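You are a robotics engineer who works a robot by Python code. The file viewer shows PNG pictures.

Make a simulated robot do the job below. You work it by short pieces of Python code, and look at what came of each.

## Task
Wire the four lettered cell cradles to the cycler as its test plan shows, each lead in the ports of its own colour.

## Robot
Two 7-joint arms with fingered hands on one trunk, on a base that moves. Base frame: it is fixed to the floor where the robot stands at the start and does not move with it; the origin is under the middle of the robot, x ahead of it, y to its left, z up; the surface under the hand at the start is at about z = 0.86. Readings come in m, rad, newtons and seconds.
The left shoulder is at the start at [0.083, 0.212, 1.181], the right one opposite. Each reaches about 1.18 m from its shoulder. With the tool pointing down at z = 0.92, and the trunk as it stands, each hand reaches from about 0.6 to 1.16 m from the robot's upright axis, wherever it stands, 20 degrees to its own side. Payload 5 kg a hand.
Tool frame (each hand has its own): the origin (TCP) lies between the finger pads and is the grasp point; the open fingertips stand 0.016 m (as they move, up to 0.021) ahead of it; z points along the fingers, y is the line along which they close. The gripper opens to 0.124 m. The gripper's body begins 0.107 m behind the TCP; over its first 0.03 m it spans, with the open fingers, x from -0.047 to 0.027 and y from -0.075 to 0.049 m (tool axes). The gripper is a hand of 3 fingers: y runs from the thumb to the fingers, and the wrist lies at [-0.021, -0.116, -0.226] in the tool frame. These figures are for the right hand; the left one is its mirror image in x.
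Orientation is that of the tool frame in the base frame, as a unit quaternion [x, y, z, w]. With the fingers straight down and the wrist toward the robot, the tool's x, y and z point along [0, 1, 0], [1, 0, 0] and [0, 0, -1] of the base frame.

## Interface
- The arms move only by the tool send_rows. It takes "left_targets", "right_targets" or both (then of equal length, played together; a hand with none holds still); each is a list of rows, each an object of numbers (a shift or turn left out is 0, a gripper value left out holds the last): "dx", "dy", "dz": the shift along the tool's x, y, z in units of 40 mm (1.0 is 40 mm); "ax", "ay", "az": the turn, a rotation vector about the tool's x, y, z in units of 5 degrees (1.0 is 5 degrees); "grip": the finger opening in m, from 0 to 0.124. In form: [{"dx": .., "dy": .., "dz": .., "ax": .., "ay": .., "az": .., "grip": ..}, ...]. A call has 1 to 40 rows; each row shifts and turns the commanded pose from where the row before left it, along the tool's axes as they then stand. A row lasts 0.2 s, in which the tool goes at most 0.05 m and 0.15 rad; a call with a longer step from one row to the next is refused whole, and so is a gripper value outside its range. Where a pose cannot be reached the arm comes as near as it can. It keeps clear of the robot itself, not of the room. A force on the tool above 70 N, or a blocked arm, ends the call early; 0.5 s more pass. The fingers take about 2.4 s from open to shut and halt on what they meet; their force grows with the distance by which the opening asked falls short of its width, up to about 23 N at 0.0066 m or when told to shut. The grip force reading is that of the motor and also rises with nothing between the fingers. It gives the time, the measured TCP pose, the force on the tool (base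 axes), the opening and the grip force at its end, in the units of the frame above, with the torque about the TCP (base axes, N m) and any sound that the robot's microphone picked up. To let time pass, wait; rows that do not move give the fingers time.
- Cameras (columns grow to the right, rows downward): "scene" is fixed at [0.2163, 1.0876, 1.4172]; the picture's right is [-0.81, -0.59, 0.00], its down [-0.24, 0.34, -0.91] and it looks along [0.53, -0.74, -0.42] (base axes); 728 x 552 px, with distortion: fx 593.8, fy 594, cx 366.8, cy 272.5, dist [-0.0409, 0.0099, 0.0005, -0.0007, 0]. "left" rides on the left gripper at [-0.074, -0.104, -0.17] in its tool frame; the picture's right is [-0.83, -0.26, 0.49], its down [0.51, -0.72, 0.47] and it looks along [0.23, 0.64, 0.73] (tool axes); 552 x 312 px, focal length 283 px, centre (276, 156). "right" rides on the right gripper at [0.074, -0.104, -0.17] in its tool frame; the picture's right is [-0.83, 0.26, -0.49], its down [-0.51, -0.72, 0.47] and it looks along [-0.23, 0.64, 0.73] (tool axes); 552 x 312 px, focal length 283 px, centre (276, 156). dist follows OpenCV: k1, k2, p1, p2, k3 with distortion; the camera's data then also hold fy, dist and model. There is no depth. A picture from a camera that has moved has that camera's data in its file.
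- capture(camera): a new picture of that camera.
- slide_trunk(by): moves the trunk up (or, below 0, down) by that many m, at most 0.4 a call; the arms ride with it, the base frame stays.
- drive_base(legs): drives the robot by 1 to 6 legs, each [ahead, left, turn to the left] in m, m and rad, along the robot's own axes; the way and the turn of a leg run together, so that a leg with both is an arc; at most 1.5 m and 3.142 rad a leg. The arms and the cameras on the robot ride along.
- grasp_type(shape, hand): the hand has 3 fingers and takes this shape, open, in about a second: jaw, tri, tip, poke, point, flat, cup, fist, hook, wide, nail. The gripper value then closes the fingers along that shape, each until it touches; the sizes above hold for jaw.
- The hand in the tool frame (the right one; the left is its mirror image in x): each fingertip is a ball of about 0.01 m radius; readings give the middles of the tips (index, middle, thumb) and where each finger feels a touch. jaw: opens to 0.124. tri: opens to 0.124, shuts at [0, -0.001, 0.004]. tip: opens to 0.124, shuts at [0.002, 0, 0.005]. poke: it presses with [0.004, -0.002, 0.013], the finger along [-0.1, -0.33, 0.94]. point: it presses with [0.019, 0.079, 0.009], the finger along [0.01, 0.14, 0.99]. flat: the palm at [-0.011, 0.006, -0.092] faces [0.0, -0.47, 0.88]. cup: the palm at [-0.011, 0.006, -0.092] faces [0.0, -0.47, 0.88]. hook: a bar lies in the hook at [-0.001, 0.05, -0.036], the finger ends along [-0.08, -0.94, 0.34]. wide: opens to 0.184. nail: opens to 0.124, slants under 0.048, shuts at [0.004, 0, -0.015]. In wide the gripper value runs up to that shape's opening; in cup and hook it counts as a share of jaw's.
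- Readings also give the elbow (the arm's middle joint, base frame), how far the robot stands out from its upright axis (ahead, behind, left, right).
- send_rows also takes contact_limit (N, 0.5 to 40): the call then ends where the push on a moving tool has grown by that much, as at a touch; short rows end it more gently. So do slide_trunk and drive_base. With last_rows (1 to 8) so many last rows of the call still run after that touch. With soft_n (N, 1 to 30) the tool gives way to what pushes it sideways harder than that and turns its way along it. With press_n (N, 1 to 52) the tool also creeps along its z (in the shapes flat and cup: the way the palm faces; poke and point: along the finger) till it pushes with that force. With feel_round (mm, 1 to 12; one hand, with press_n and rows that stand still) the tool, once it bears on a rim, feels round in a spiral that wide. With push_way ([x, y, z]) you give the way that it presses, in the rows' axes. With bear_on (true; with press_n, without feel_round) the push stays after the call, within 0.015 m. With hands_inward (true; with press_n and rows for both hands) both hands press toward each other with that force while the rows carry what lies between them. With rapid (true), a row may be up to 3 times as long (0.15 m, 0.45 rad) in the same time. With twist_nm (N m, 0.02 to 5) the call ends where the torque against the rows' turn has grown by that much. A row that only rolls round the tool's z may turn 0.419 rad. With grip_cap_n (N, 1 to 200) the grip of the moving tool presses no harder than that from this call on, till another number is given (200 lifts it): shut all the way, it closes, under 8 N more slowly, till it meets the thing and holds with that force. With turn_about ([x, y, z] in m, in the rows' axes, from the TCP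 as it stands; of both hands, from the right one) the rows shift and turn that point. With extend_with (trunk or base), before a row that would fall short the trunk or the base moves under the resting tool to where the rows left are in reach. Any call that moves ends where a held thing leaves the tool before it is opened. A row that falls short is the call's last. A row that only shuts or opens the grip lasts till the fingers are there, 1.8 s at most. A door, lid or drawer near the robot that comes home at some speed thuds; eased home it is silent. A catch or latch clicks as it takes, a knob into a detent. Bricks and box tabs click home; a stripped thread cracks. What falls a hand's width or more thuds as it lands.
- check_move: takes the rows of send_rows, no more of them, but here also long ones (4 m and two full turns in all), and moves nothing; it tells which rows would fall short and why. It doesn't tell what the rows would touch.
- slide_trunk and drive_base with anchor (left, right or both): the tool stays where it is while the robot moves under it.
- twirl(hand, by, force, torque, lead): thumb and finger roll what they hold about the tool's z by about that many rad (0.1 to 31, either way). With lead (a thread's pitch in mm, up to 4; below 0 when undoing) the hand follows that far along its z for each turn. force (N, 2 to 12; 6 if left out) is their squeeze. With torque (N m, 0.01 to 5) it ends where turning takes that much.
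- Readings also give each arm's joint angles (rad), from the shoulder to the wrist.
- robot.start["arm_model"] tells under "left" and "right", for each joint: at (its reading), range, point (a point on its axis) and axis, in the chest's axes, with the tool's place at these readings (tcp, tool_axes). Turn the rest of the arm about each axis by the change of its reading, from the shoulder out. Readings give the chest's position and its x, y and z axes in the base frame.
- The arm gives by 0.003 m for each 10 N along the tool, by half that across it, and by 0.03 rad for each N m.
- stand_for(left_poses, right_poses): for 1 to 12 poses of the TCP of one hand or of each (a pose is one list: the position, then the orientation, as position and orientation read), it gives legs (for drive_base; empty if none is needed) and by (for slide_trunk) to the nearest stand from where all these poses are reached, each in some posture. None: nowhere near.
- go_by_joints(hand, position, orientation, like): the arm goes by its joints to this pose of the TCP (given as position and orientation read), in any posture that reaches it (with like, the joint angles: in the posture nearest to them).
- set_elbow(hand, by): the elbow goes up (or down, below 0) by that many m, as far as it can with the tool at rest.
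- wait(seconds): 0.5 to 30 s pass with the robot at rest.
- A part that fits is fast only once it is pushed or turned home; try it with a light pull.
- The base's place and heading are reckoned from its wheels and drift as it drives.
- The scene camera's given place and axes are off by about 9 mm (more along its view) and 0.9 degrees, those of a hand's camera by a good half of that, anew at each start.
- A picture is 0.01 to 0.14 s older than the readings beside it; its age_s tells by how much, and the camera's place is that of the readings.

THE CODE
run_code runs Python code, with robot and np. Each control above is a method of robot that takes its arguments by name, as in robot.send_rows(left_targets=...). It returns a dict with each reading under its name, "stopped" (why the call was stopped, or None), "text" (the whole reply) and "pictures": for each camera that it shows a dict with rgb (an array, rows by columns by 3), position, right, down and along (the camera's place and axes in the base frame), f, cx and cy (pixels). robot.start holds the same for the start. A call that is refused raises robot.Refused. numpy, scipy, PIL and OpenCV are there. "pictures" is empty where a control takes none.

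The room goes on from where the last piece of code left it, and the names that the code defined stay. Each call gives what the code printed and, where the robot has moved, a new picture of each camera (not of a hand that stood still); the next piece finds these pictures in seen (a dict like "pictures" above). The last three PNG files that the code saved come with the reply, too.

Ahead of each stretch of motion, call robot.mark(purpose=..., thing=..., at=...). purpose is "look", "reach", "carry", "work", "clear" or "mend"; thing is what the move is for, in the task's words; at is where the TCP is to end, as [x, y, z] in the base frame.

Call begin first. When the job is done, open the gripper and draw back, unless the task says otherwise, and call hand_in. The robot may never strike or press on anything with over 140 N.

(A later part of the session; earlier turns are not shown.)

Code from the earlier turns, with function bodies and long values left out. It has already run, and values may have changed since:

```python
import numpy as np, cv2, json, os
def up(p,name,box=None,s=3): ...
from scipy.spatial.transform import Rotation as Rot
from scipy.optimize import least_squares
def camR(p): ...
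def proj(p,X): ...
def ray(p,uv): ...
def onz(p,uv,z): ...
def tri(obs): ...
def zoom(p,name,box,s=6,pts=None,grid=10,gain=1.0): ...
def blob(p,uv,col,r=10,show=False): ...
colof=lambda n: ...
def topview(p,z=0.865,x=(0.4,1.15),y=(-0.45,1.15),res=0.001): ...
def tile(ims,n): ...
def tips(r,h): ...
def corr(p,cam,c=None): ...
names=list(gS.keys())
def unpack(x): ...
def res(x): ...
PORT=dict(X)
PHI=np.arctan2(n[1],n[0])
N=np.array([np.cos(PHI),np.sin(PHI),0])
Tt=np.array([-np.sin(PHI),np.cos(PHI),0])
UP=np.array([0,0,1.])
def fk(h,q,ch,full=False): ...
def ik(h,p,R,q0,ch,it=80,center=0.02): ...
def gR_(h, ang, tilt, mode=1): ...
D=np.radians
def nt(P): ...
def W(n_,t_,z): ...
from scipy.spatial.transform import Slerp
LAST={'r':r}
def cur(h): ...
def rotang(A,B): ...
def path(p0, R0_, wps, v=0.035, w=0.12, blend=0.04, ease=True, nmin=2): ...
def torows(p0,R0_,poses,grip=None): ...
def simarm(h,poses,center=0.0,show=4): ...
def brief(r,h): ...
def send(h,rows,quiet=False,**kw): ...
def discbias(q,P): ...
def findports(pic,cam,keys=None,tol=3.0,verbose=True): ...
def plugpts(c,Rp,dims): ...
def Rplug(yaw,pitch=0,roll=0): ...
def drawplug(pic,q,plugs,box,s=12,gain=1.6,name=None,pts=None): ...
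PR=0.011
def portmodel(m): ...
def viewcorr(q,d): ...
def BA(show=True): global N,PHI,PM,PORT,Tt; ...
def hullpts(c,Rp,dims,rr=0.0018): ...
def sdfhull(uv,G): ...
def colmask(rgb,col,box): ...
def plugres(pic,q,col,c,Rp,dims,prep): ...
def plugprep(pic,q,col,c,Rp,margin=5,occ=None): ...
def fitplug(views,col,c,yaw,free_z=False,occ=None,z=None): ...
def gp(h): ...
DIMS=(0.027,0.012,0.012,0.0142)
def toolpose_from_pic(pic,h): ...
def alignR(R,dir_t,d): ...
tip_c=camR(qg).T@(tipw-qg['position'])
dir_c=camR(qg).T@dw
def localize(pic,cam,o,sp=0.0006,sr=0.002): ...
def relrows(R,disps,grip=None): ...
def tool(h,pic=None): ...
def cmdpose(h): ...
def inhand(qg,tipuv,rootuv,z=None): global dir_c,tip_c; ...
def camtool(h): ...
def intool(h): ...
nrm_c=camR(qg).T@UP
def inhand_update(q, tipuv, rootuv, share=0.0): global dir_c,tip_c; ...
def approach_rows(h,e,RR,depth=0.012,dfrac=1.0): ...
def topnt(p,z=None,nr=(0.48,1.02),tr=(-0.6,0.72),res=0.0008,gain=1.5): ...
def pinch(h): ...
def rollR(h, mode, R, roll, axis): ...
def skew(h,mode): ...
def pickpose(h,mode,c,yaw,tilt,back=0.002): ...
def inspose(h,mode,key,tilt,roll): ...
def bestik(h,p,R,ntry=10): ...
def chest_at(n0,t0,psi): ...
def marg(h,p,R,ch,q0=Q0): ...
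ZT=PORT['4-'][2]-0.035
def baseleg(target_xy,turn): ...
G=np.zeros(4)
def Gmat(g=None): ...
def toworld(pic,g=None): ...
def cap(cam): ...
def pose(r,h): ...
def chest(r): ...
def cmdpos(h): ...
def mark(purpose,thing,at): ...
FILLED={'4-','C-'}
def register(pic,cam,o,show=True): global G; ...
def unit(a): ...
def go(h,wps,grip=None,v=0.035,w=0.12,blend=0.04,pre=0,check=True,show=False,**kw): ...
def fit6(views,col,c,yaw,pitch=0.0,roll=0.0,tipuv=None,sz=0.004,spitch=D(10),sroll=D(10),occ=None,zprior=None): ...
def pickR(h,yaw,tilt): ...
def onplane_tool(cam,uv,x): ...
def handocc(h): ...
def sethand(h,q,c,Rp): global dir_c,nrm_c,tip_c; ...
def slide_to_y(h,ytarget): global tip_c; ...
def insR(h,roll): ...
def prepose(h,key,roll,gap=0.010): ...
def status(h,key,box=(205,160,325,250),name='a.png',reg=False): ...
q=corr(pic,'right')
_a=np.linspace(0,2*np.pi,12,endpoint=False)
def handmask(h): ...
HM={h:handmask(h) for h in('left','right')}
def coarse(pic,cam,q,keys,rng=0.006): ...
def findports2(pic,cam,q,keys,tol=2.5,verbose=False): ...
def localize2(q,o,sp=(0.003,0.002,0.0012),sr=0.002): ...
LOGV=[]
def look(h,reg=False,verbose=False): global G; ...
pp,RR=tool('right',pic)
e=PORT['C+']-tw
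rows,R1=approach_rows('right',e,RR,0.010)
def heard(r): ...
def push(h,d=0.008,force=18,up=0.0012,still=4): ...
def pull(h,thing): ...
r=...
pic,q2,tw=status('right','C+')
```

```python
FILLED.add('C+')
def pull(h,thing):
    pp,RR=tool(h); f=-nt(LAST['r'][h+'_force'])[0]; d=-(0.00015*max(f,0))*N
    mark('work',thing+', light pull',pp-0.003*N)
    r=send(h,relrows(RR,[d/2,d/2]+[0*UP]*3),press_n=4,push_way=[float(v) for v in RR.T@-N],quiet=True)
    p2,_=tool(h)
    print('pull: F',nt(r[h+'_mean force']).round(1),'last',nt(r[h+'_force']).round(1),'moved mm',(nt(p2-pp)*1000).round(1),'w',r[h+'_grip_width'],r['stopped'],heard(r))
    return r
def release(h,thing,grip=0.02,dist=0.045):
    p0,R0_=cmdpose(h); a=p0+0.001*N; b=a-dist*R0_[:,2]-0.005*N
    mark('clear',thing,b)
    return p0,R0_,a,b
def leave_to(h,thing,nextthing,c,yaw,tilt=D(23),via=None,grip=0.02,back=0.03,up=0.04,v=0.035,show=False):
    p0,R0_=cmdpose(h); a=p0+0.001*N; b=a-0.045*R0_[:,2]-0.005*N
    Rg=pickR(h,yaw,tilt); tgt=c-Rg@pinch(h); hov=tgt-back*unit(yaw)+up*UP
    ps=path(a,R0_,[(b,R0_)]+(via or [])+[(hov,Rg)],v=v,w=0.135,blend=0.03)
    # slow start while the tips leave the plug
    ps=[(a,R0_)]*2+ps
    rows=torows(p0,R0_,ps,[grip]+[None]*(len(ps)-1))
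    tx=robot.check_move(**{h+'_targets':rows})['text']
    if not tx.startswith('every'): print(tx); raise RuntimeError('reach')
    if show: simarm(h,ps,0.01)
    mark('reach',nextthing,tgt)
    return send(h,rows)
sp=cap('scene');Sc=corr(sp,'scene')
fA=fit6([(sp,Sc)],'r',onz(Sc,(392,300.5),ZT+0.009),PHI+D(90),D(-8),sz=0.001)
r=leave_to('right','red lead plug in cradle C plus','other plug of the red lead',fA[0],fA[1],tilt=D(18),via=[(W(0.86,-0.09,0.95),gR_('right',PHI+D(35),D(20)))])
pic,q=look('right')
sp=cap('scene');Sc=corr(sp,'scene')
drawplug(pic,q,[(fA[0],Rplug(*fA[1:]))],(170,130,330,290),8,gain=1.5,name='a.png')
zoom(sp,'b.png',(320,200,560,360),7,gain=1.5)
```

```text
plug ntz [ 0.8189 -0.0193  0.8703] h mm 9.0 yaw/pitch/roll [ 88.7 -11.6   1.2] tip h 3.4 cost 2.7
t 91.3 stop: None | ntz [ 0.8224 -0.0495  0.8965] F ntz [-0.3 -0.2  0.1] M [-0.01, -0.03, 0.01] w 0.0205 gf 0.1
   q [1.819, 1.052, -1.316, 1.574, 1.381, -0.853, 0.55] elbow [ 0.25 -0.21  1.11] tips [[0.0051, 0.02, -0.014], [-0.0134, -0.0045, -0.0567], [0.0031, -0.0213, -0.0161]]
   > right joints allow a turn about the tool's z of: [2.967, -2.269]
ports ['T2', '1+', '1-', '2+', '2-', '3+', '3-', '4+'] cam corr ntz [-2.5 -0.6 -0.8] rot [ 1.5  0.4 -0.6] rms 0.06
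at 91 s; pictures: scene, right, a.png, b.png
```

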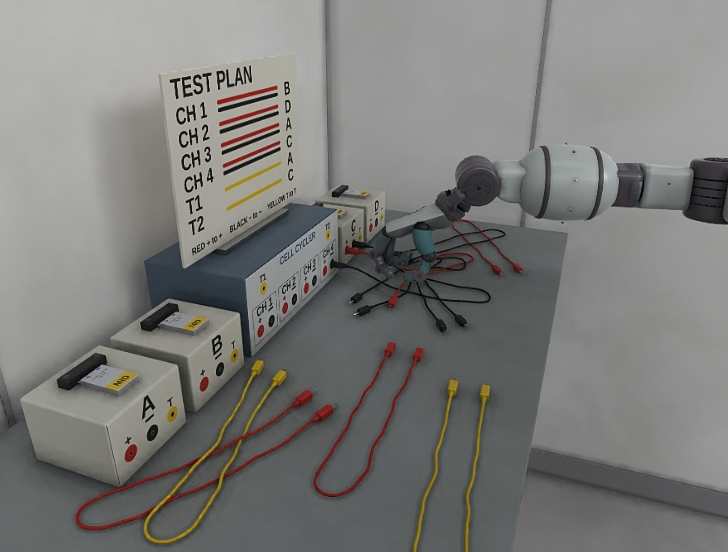

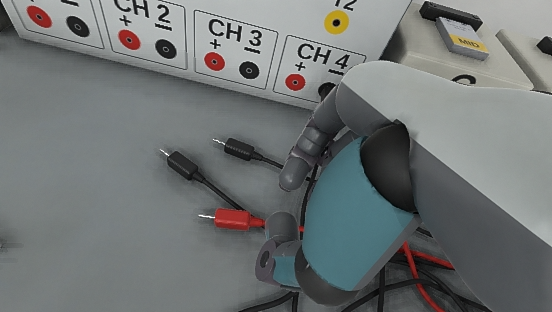

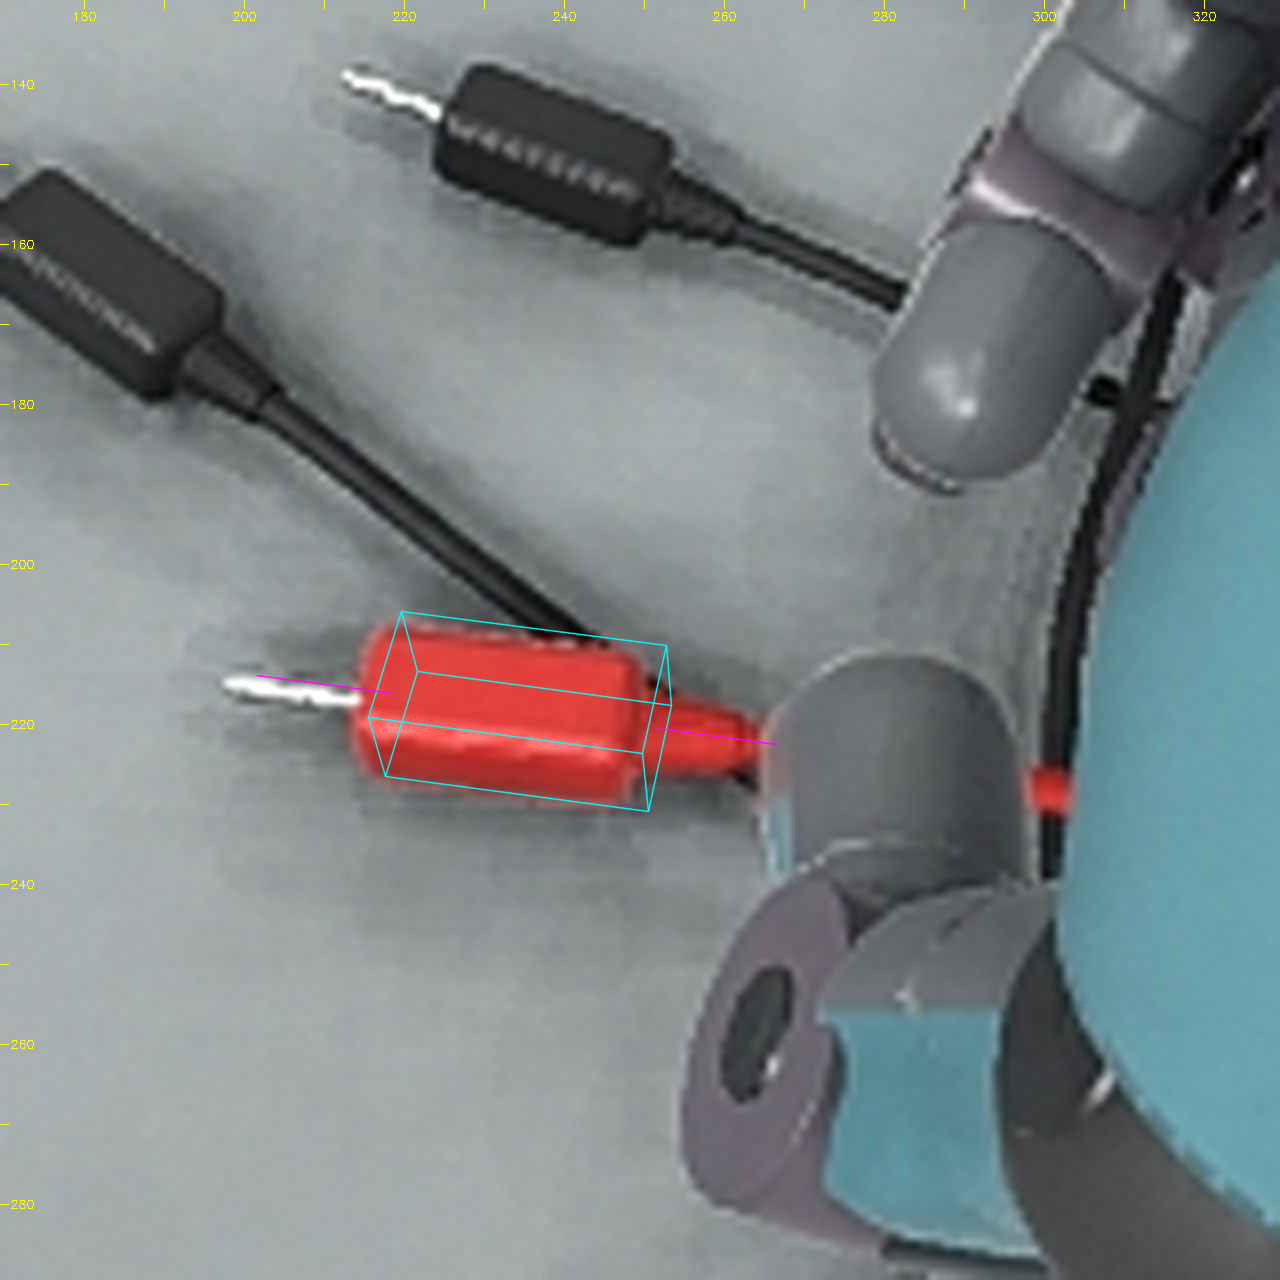

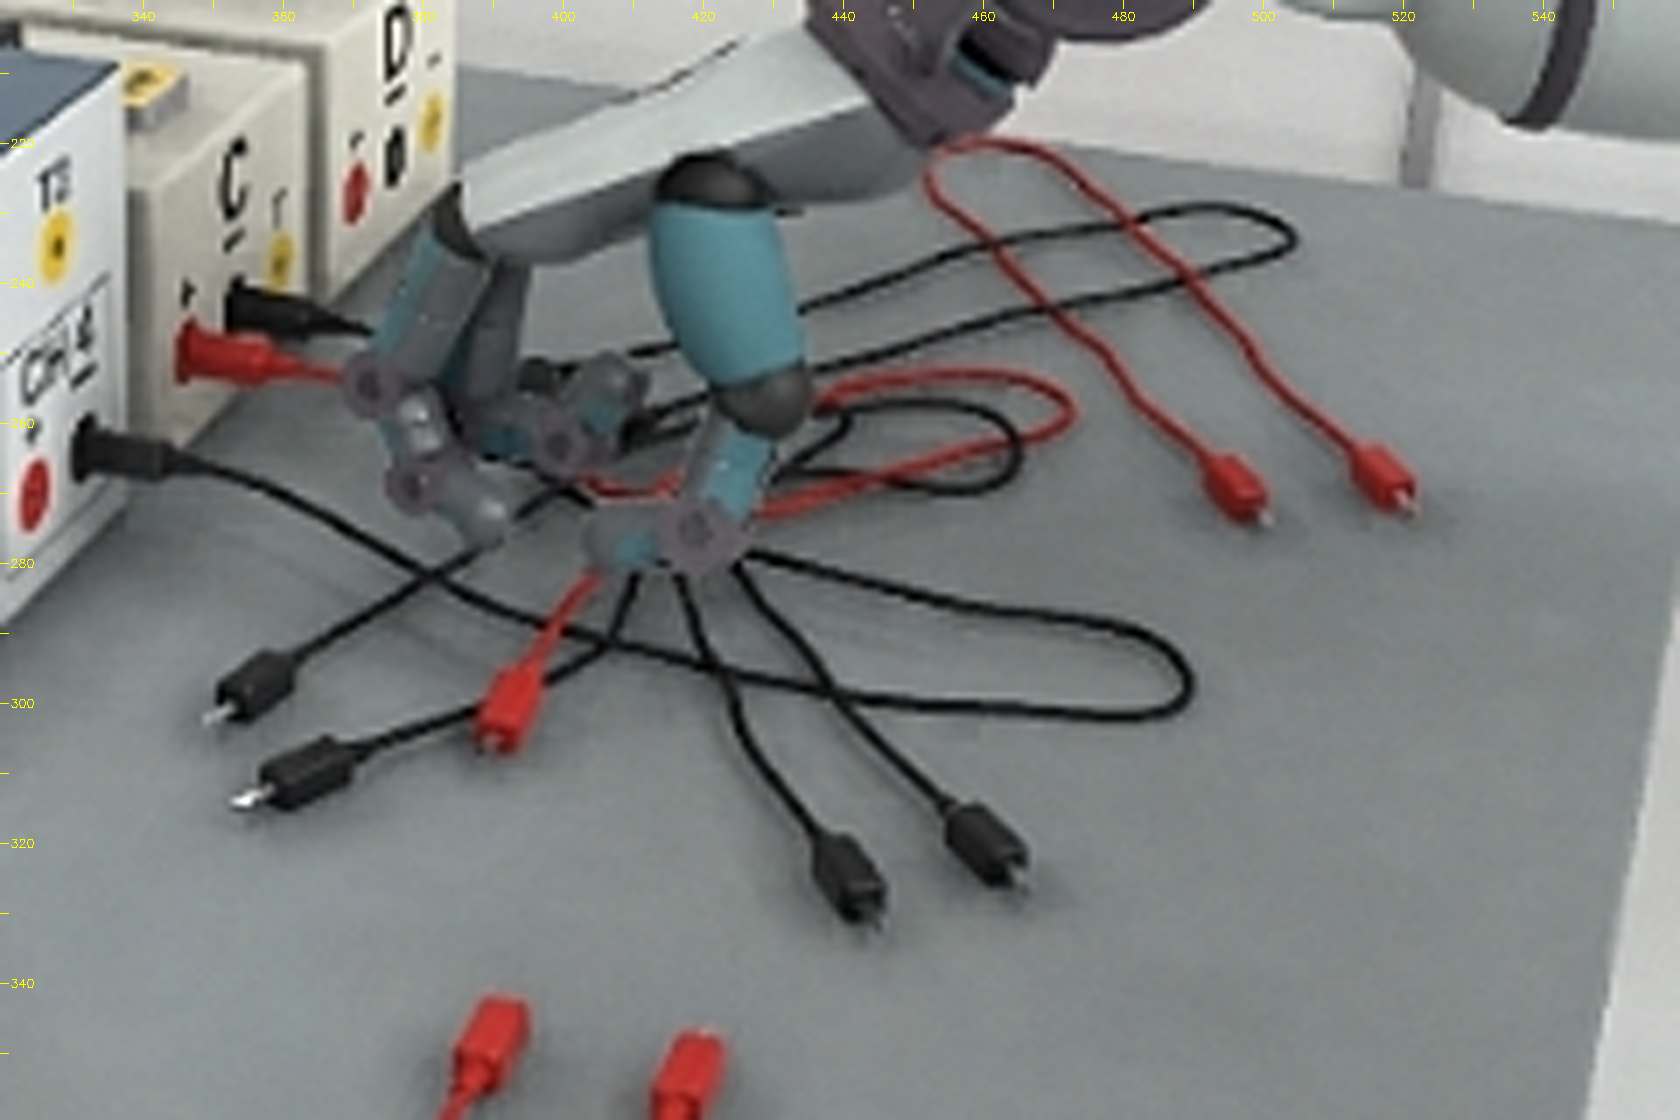

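```python
def toolq(h,q):
    t,Rm=camtool(h); R=camR(q)@Rm.T; return q['position']-R@t,R
_look=look
def look(h,reg=False,verbose=False):
    global G
    pic,q2=_look(h,reg,verbose)
    o=LOGV[-1][2]
    if len(o)>=2:
        d=LAST['d'][:3].copy(); d[2]*=0.3; G=G+np.r_[0,0.8*d]; pic=toworld(pic)
    return pic,q2
def grasp(h,thing,c,yaw,q,tilt=D(23),dz=-0.0005,dyaw=0,back=0.002,grip=None,roll=0,shift=0,limit=5,force=False):
    p0,R0_=toolq(h,q); pd=unit(yaw); Rg=pickR(h,yaw+dyaw,tilt)
    if roll: Rg=rollR(h,1,Rg,roll,pd)
    tgt=c-back*pd-Rg@pinch(h)+dz*UP+shift*Rg[:,1]
    ps=path(p0,R0_,[(tgt+0.02*UP-0.002*pd,Rg),(tgt,Rg)],v=0.006,blend=0.012,ease=False)
    mark('reach',thing,tgt)
    off=p0-tool(h)[0]
    r=send(h,torows(p0,R0_,ps,[grip]+[None]*(len(ps)-1))+[{}],contact_limit=limit,quiet=True)
    p1,_=tool(h); err=p1+off-tgt
    print('descent:',r['stopped'] and 'stopped','err mm',(nt(err)*1000).round(1),'F',nt(r[h+'_force']).round(1),'touch',r.get(h+'_touch'),'elbow',nt(r[h+'_elbow']).round(2))
    LAST['pre']=cap(h); LAST['tgt']=tgt
    if err[2]>0.003 and not force: print('too high, not closing'); return False
    r=send(h,[{'grip':0.0},{}],grip_cap_n=15,quiet=True)
    print('closed: w',r[h+'_grip_width'],'gf',r[h+'_grasp_force'],'F',nt(r[h+'_mean force']).round(1),'touch',r.get(h+'_touch'),'tips',r[h+'_fingertips'])
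    return True
def handzoom(h,pic,name='a.png',box=(225,160,325,250),pts=None,s=12):
    if h=='left': box=(552-box[2],box[1],552-box[0],box[3])
    return zoom(pic,name,box,s,gain=1.7,grid=5,pts=pts)
def scenezoom(P,name='b.png',half=(45,35),s=14):
    sp=cap('scene');Sc=corr(sp,'scene');u,v=proj(Sc,P)[0]
    zoom(sp,name,(u-half[0],v-half[1]-10,u+half[0],v+half[1]-10),s,gain=1.6,grid=5);return sp,Sc
pic,q=look('right')
fA=fit6([(pic,q),(sp,Sc)],'r',fA[0],fA[1],D(-8),tipuv={0:(197.3,214.7)})
ok=grasp('right','other plug of the red lead',fA[0],fA[1],q,tilt=D(18),dz=0.0)
pic,q=look('right');handzoom('right',pic);sp,Sc=scenezoom(fA[0])
```

```text
ports ['T2', '1+', '1-', '2+', '2-', '3+', '3-', '4+'] cam corr ntz [-2.5 -0.6 -0.8] rot [ 1.5  0.4 -0.6] rms 0.06
plug ntz [ 0.8174 -0.0171  0.8718] h mm 10.5 yaw/pitch/roll [ 89.8 -10.9   1.6] tip h 5.3 cost 16.5
descent: None err mm [-3.3 -0.6 -1.8] F [ 1.   1.  -0.2] touch None elbow [ 0.25 -0.21  1.1 ]
closed: w 0.0066 gf 14.9 F [ 0.1  0.  -0.1] touch [[0.0028, 0.0054, -0.0125], None, [0.0036, -0.007, -0.013]] tips [[0.0053, 0.0124, -0.0148], [-0.0129, -0.0047, -0.0661], [0.0032, -0.0151, -0.0172]]
ports ['2-', '3+', '3-', '4+'] cam corr ntz [2.  1.1 0.5] rot [ 0.4 -0.5  0.2] rms 0.04
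at 95 s; pictures: scene, right, a.png, b.png
```

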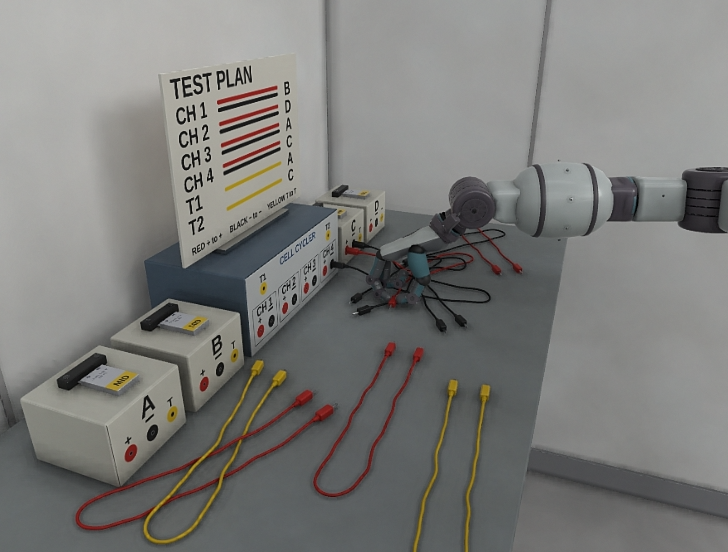

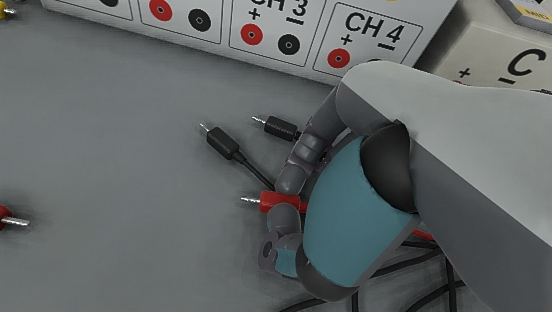

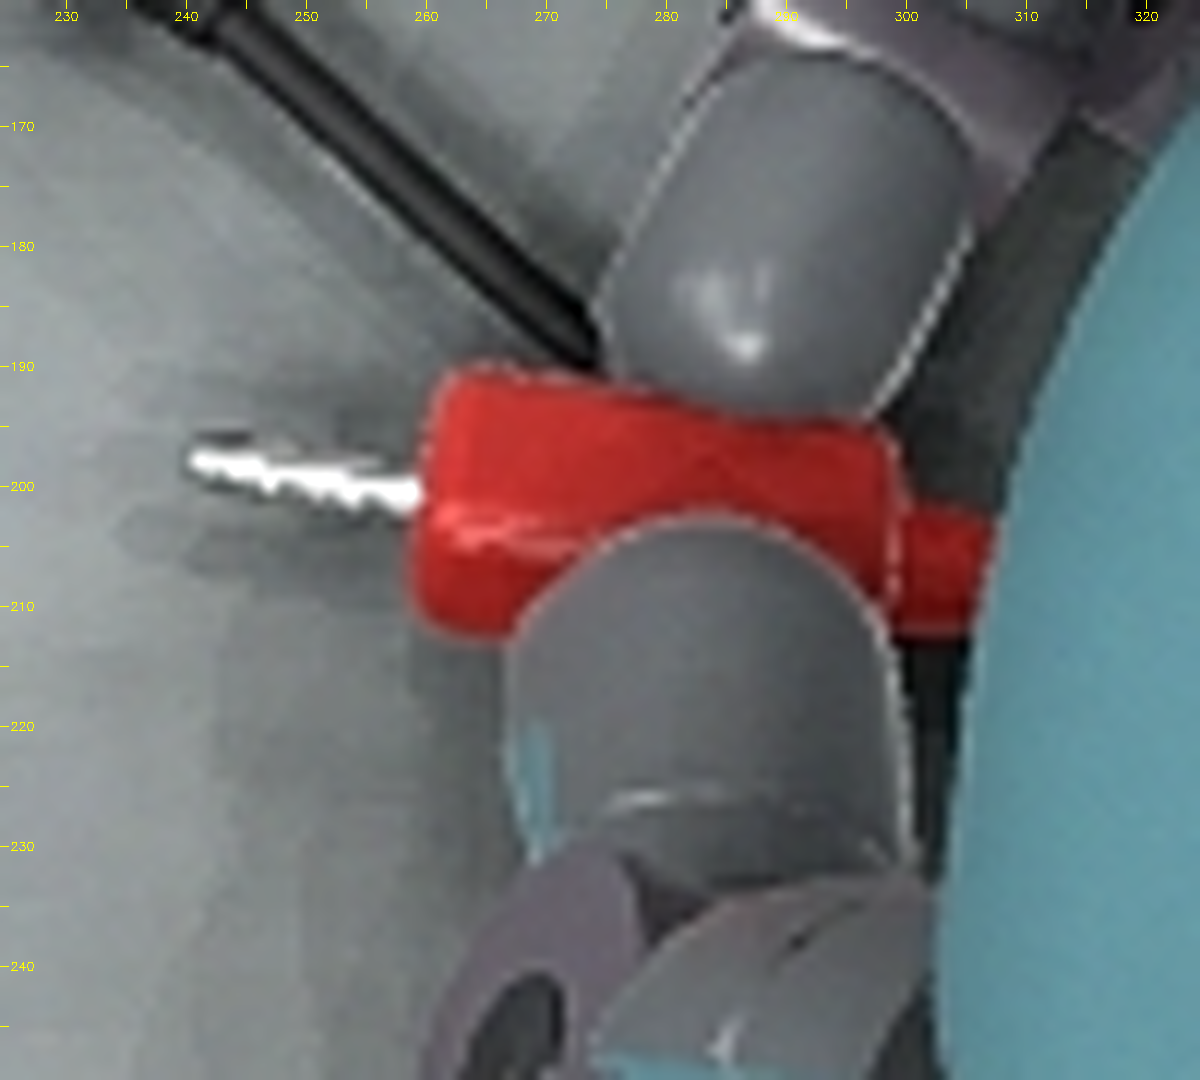

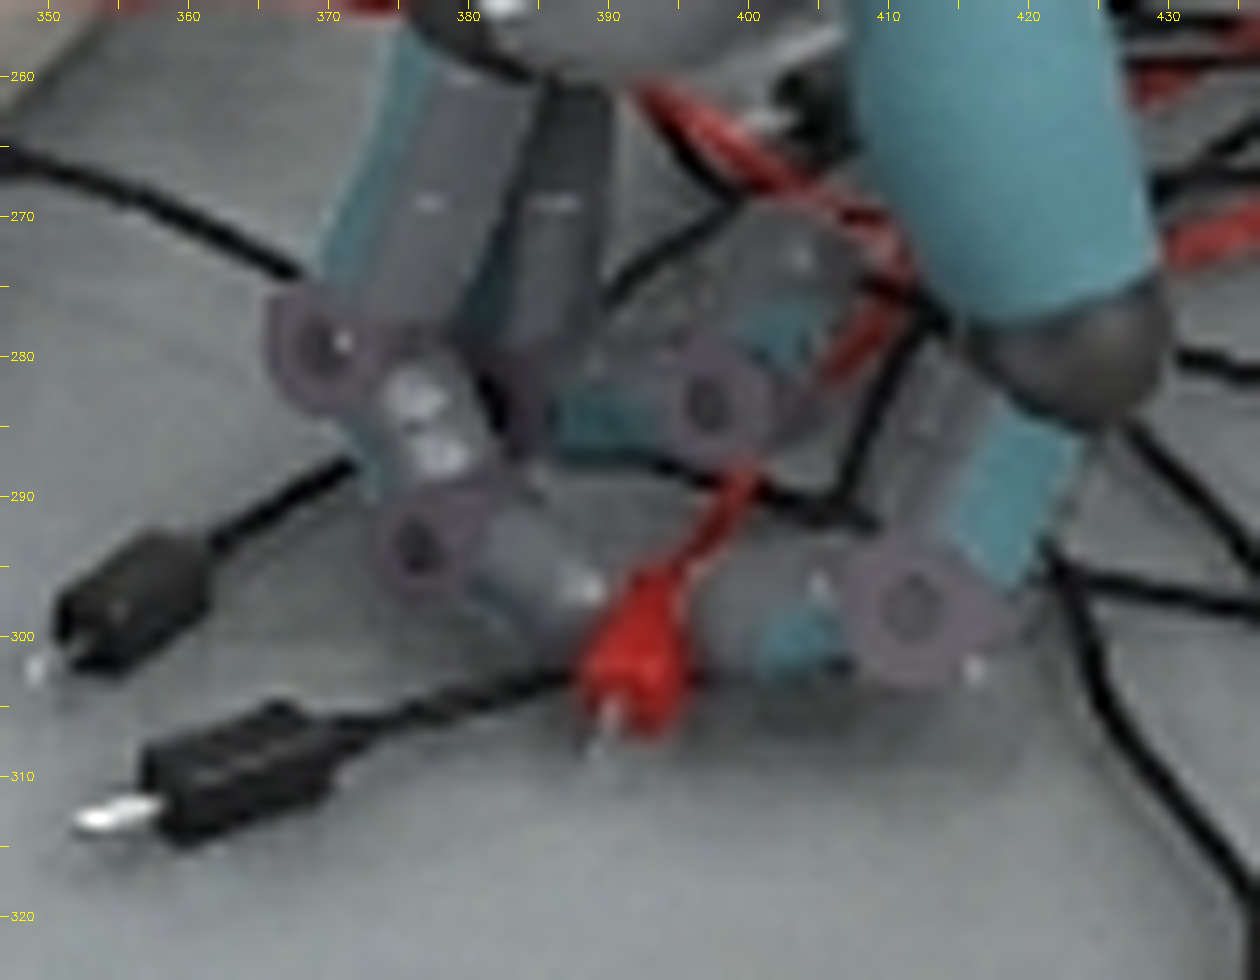

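```python
def look(h,reg=False,verbose=False):
    global G
    pic,q2=_look(h,reg,verbose)
    if len(LOGV[-1][2])>=3:
        d=LAST['d'][:3].copy(); d[2]*=0.5; G=G+np.r_[0,0.25*d]; pic=toworld(pic)
    return pic,q2
INH={}
def handmaskimg(pic,col,box):
    c=pic['rgb'][box[1]:box[3],box[0]:box[2]].astype(float)
    if col!='k': return colmask(pic['rgb'],col,box)
    g=c.mean(2); fg=np.percentile(g,12); bg=np.percentile(g,70)
    return np.clip((fg+0.55*(bg-fg)-g)/(0.4*(bg-fg)),0,1)
def fit_inhand(h,pic,col,a0,sa=D(1.5),b0=-0.125,sb=0.04,tipuv=None,start=None,y0=-0.0028):
    global tip_c,dir_c,nrm_c
    t,Rm=camtool(h); sx=1 if h=='right' else -1
    qt=dict(position=t,right=Rm[:,0],down=Rm[:,1],along=Rm[:,2],f=pic['f'],cx=pic['cx'],cy=pic['cy'])
    def frame(x):
        a,b,ro=x[3:]*50; d=np.array([sx*np.cos(a)*np.cos(b),np.sin(b),np.sin(a)*np.cos(b)])
        s=np.array([0,1.,0]); s-=d*(s@d); s/=np.linalg.norm(s); R=np.array([d,s,np.cross(d,s)]).T
        return R@Rot.from_euler('x',ro).as_matrix()
    x=np.array([sx*0.007,y0,-0.011,a0/50,b0/50,0]) if start is None else start.copy()
    for margin in (5,3):
        hs=hullpts(x[:3],frame(x),DIMS); uv=proj(qt,np.vstack(hs[:2]))
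        box=[int(uv[:,0].min())-12,int(uv[:,1].min())-12,int(uv[:,0].max())+13,int(uv[:,1].max())+13]
        m=handmaskimg(pic,col,box); U,V=np.meshgrid(np.arange(box[0],box[2]),np.arange(box[1],box[3])); Gd=np.stack([U.ravel(),V.ravel()],1).astype(float)
        keep=(sdfhull(uv,Gd)<margin)&~handocc(h)[box[1]:box[3],box[0]:box[2]].ravel(); prep=(Gd[keep],m.ravel()[keep],1.0)
        def f(y):
            R=frame(y); out=[plugres(pic,qt,col,y[:3],R,DIMS,prep),[(y[1]-y0)/0.0003,(y[3]*50-a0)/sa,(y[4]*50-b0)/sb,y[5]*50/D(10)]]
            if tipuv is not None: out.append((proj(qt,y[:3]+R[:,0]*(DIMS[0]/2+DIMS[3]))[0]-tipuv)/0.3)
            return np.concatenate(out)
        s=least_squares(f,x,x_scale=0.001,max_nfev=25); x=s.x
    R=frame(x); tt=x[:3]+R[:,0]*(DIMS[0]/2+DIMS[3])
    tip_c=Rm.T@(tt-t); dir_c=Rm.T@R[:,0]; nrm_c=Rm.T@R[:,2]
    INH[h]=dict(x=x,col=col,R=R,qt=qt)
    print('in hand: centre',(x[:3]*1000).round(1),'tip',(tt*1000).round(1),'tilt/skew/roll',np.degrees(x[3:]*50).round(1),'tip px',proj(qt,tt)[0].round(1),'cost',round(s.cost,1))
    return x
def showinhand(h,pic,name=None,pts=None,box=(205,160,325,250),s=12):
    if h=='left': box=(552-box[2],box[1],552-box[0],box[3])
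    I=INH[h]; return drawplug(pic,I['qt'],[(I['x'][:3],I['R'])],box,s,gain=1.7,name=name,pts=pts)
def efftilt(h,q,yaw,pitch):
    _,R=toolq(h,q); return np.arcsin(Rplug(yaw,pitch)[:,0]@R[:,2])
x=fit_inhand('right',pic,'r',efftilt('right',q,fA[1],fA[2]))
showinhand('right',pic,'c.png',s=8)
def carry(h,thing,key,roll,via=None,lift=0.045,v=0.025,gap=0.010,show=False):
    pre,Ri=prepose(h,key,roll,gap); p0,R0_=cmdpose(h)
    Rmid=Slerp([0,1],Rot.from_matrix([R0_,Ri])); vs=[(p,Rmid(f).as_matrix()) for p,f in (via or [])]
    wps=[(p0+lift*UP,Rmid(0.04).as_matrix())]+vs+[(pre-0.03*N+0.035*UP,Rmid(0.95).as_matrix()),(pre-0.011*N+0.003*UP,Ri),(pre,Ri)]
    ps=path(p0,R0_,wps,v=v,w=0.135,blend=0.025); rows=torows(p0,R0_,ps)
    tx=robot.check_move(**{h+'_targets':rows})['text']
    if not tx.startswith('every'): print(tx); raise RuntimeError('reach')
    if show: simarm(h,ps,0.01)
    mark('carry',thing,pre+(gap+0.014)*N)
    return send(h,rows,grip_cap_n=200)
def aim(h,key,tipuv=None,sa=D(2)):
    pic,q2=look(h); I=INH[h]
    fit_inhand(h,pic,I['col'],I['x'][3]*50,sa=sa,b0=I['x'][4]*50,sb=0.04,start=I['x'],tipuv=tipuv)
    tw=q2['position']+camR(q2)@tip_c; e=PORT[key]-tw
    print('port-tip mm',(nt(e)*1000).round(1),'dir',nt(camR(q2)@dir_c).round(3))
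    showinhand(h,pic,'a.png',pts=proj(q2,np.array([PORT[key],tw+(e@N)*N])))
    LAST['aim']=(key,e,toolq(h,q2)); return pic,q2,e
r=carry('right','red lead plug to CH 4 plus','4+',D(-20))
pic,q2,e=aim('right','4+')
```

```text
in hand: centre [  7.3  -2.8 -11.6] tip [31.5 -6.2  1.6] tilt/skew/roll [28.5 -6.9  0.6] tip px [240.4 198. ] cost 2.8
t 99.2 stop: None | ntz [ 0.9422 -0.058   0.8854] F ntz [ 0.3 -0.4 -0.2] M [-0.02, -0.01, 0.01] w 0.0064 gf 23.3
   q [1.754, 0.557, -1.326, 1.356, 0.154, -1.74, 2.25] elbow [ 0.43 -0.07  1.04] tips [[0.0053, 0.0124, -0.0148], [-0.0136, -0.0016, -0.0703], [0.0032, -0.0151, -0.0172]]
   > right_touch: [[0.0014, 0.0068, -0.0108], -, [0.0022, -0.0063, -0.0113]]
   > right joints allow a turn about the tool's z of: [1.222, -2.269]
ports ['T2', '3-', '4+'] cam corr ntz [-2.9 -0.4 -0.1] rot [ 0.3 -0.3 -0.4] rms 0.11
in hand: centre [  7.1  -2.8 -11.1] tip [31.4 -5.5  1.9] tilt/skew/roll [28.3 -5.6 -1.4] tip px [240.7 197.4] cost 3.0
port-tip mm [12.2  2.8 -1.2] dir [ 1.    -0.019  0.016]
at 99 s; pictures: scene, right, c.png, a.png
```

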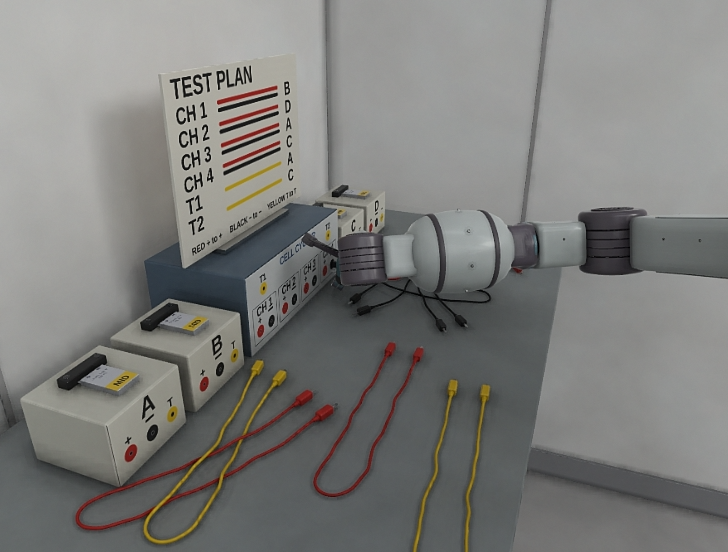

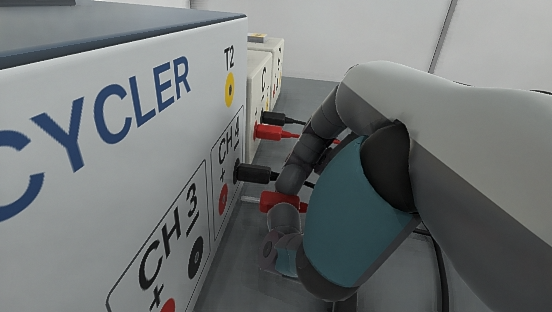

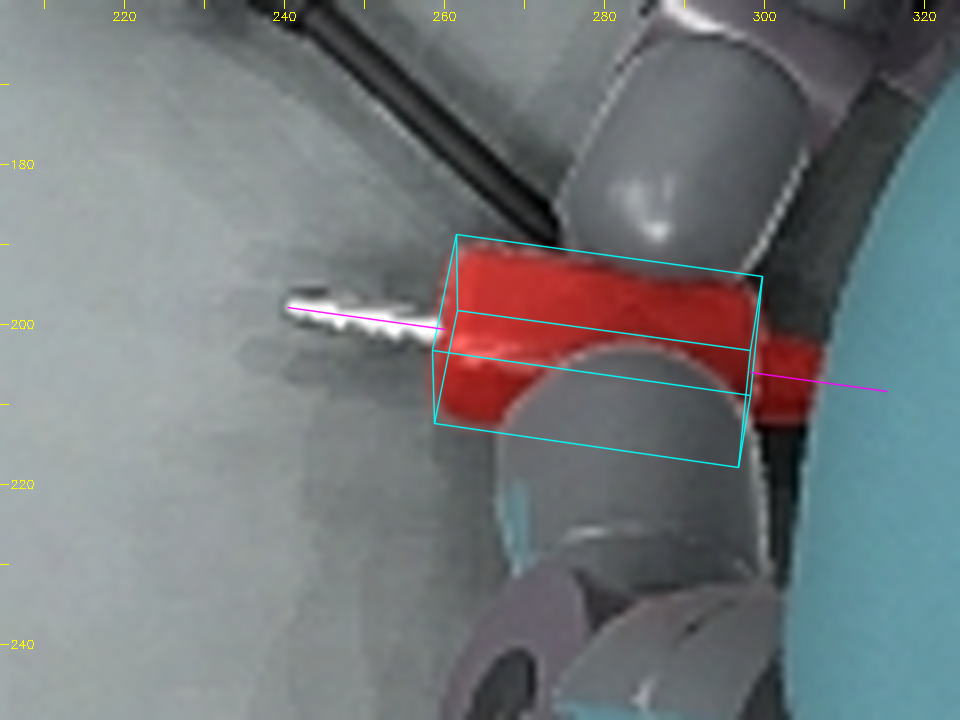

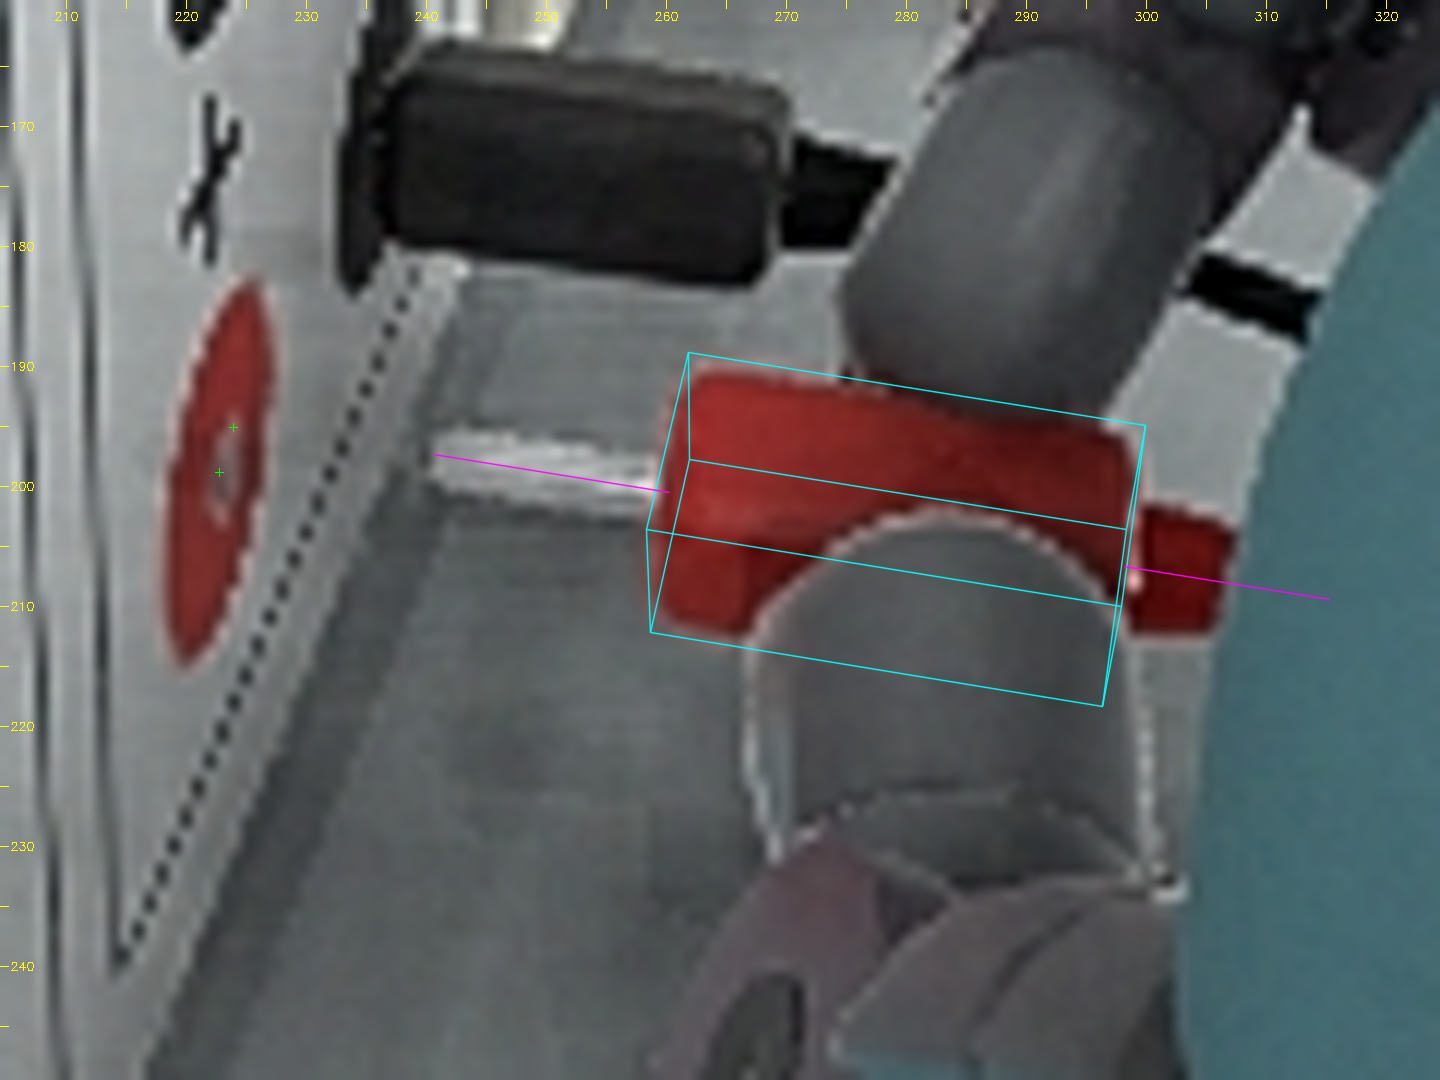

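```python
def insert(h,thing,dfrac=0.6,force=18):
    key,e,(pp,RR)=LAST['aim']; tip_t,_=intool(h)
    rows,R1=approach_rows(h,e,RR,0.009,dfrac)
    pa,Ra=tool(h); t0=pa+Ra@tip_t
    mark('work',thing,pp+e+0.014*N)
    r=send(h,rows+[{}],contact_limit=4,quiet=True)
    pb,Rb=tool(h); off=nt(pb+Rb@tip_t-t0-e)*1000
    print('slide in:',r['stopped'] and 'stopped','tip past port mm',off.round(1),'F',nt(r[h+'_force']).round(1),heard(r))
    if off[0]<2.5:
        print('not in'); return False
    r=push(h,d=max(0.0135-off[0]/1000,0.002),force=force)
    if not heard(r): return False
    r=pull(h,thing); FILLED.add(key); return True
ok=insert('right','red lead plug into CH 4 plus')
pic,q2,tw=status('right','4+')
sp=cap('scene');Sc=corr(sp,'scene')
```

```text
slide in: stopped tip past port mm [ 2.4  1.  -0.9] F [ 0.5 -1.8  1. ] []
not in
ports ['T2', '3-'] cam corr ntz [-0.2 -0.6  1.2] rot [-0.4 -0.4 -0.4] rms 0.12
tip-port mm [4.4 0.6 0.6] dir [ 1.    -0.011  0.008]
at 102 s; pictures: scene, right, a.png
```

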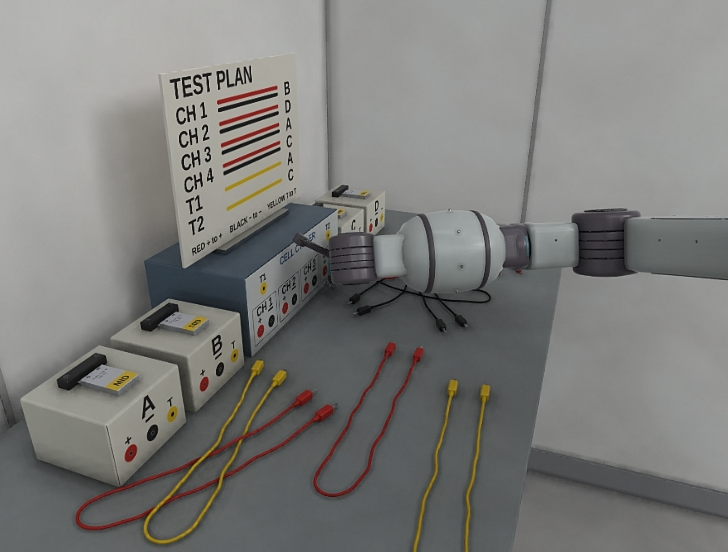

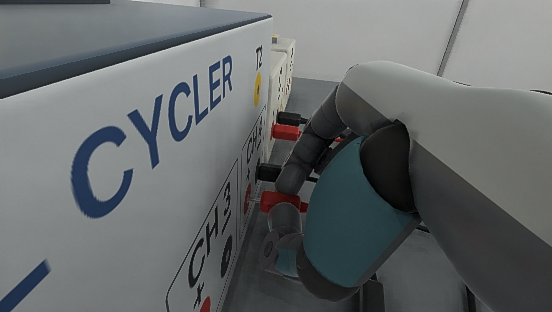

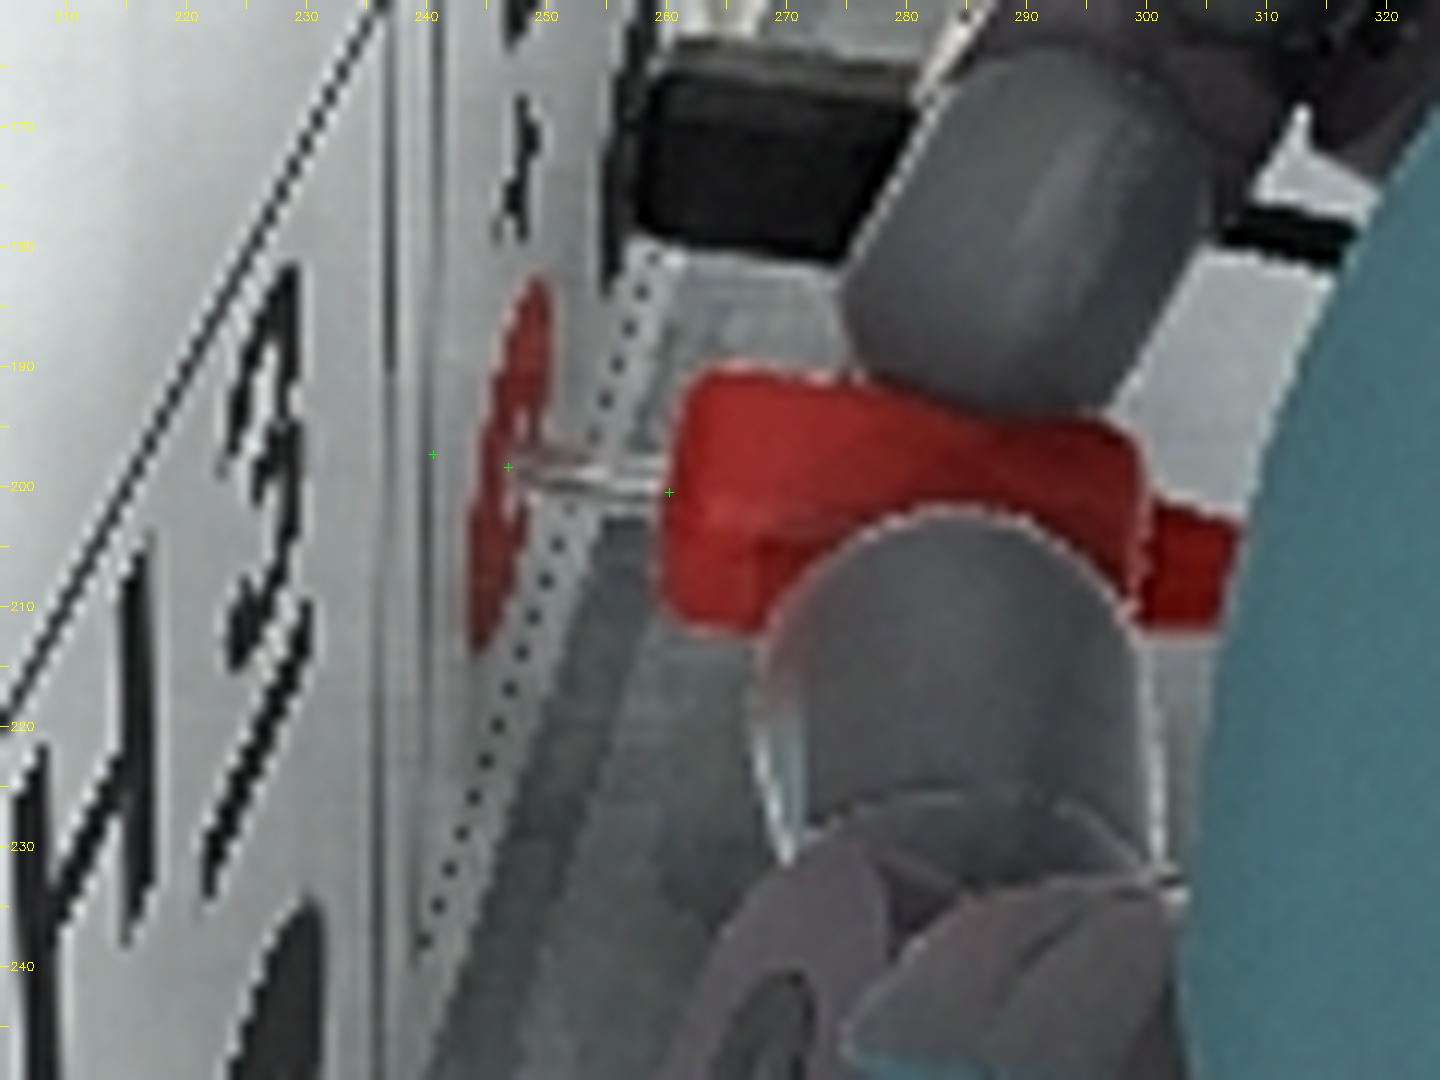

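```python
def insert(h,thing,dfrac=0.6,force=18):
    key,e,(pp,RR)=LAST['aim']; tip_t,_=intool(h)
    rows,R1=approach_rows(h,e,RR,0.009,dfrac)
    ca=cmdpos(h); pa,Ra=tool(h); t0=pa+Ra@tip_t
    mark('work',thing,pp+e+0.014*N)
    r=send(h,rows+[{}],contact_limit=4,quiet=True)
    pic,q2=look(h); vis=len(LOGV[-1][2])>0
    pb,Rb=tool(h); off=nt(pb+Rb@tip_t-t0-e)*1000; offc=nt(cmdpos(h)-ca+(R1-RR)@tip_t-e)*1000; offv=nt(q2['position']+camR(q2)@tip_c-PORT[key])*1000
    print('slide in:',r['stopped'] and 'stopped','tip past port mm: reading',off.round(1),'cmd',offc.round(1),'seen',offv.round(1) if vis else None,'F',nt(r[h+'_force']).round(1),heard(r))
    dep=offv[0] if vis else (off[0]+offc[0])/2
    handzoom(h,pic,'b.png',box=(205,160,325,250),s=8)
    if dep<3:
        print('not in'); return False
    r=push(h,d=max(0.0135-dep/1000,0.002),force=force)
    if not heard(r): return False
    r=pull(h,thing); FILLED.add(key); return True
r=push('right',d=0.009)
if heard(r): r=pull('right','red lead plug in CH 4 plus'); FILLED.add('4+')
pic,q2,tw=status('right','4+')
```

```text
push: F [-11.7   0.2   0.3] last [-8.9 -0.3  0.5] moved mm [12.4  2.   2.3] w 0.006 gf 23.3 None ['heard: snap'] touch [[0.0029, 0.006, -0.011], None, [-0.0003, -0.0061, -0.0128]]
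pull: F [ 5.6 -0.6  1.5] last [ 3.7 -0.4  0.8] moved mm [-2.  -0.4 -1.5] w 0.0053 None []
ports ['3-'] cam corr ntz [-1.5 -0.8  0.2] rot [-0.1  0.1 -0.1] rms 0.02
tip-port mm [13.6  2.1  0.2] dir [ 1.    -0.01   0.005]
at 105 s; pictures: scene, right, a.png
```

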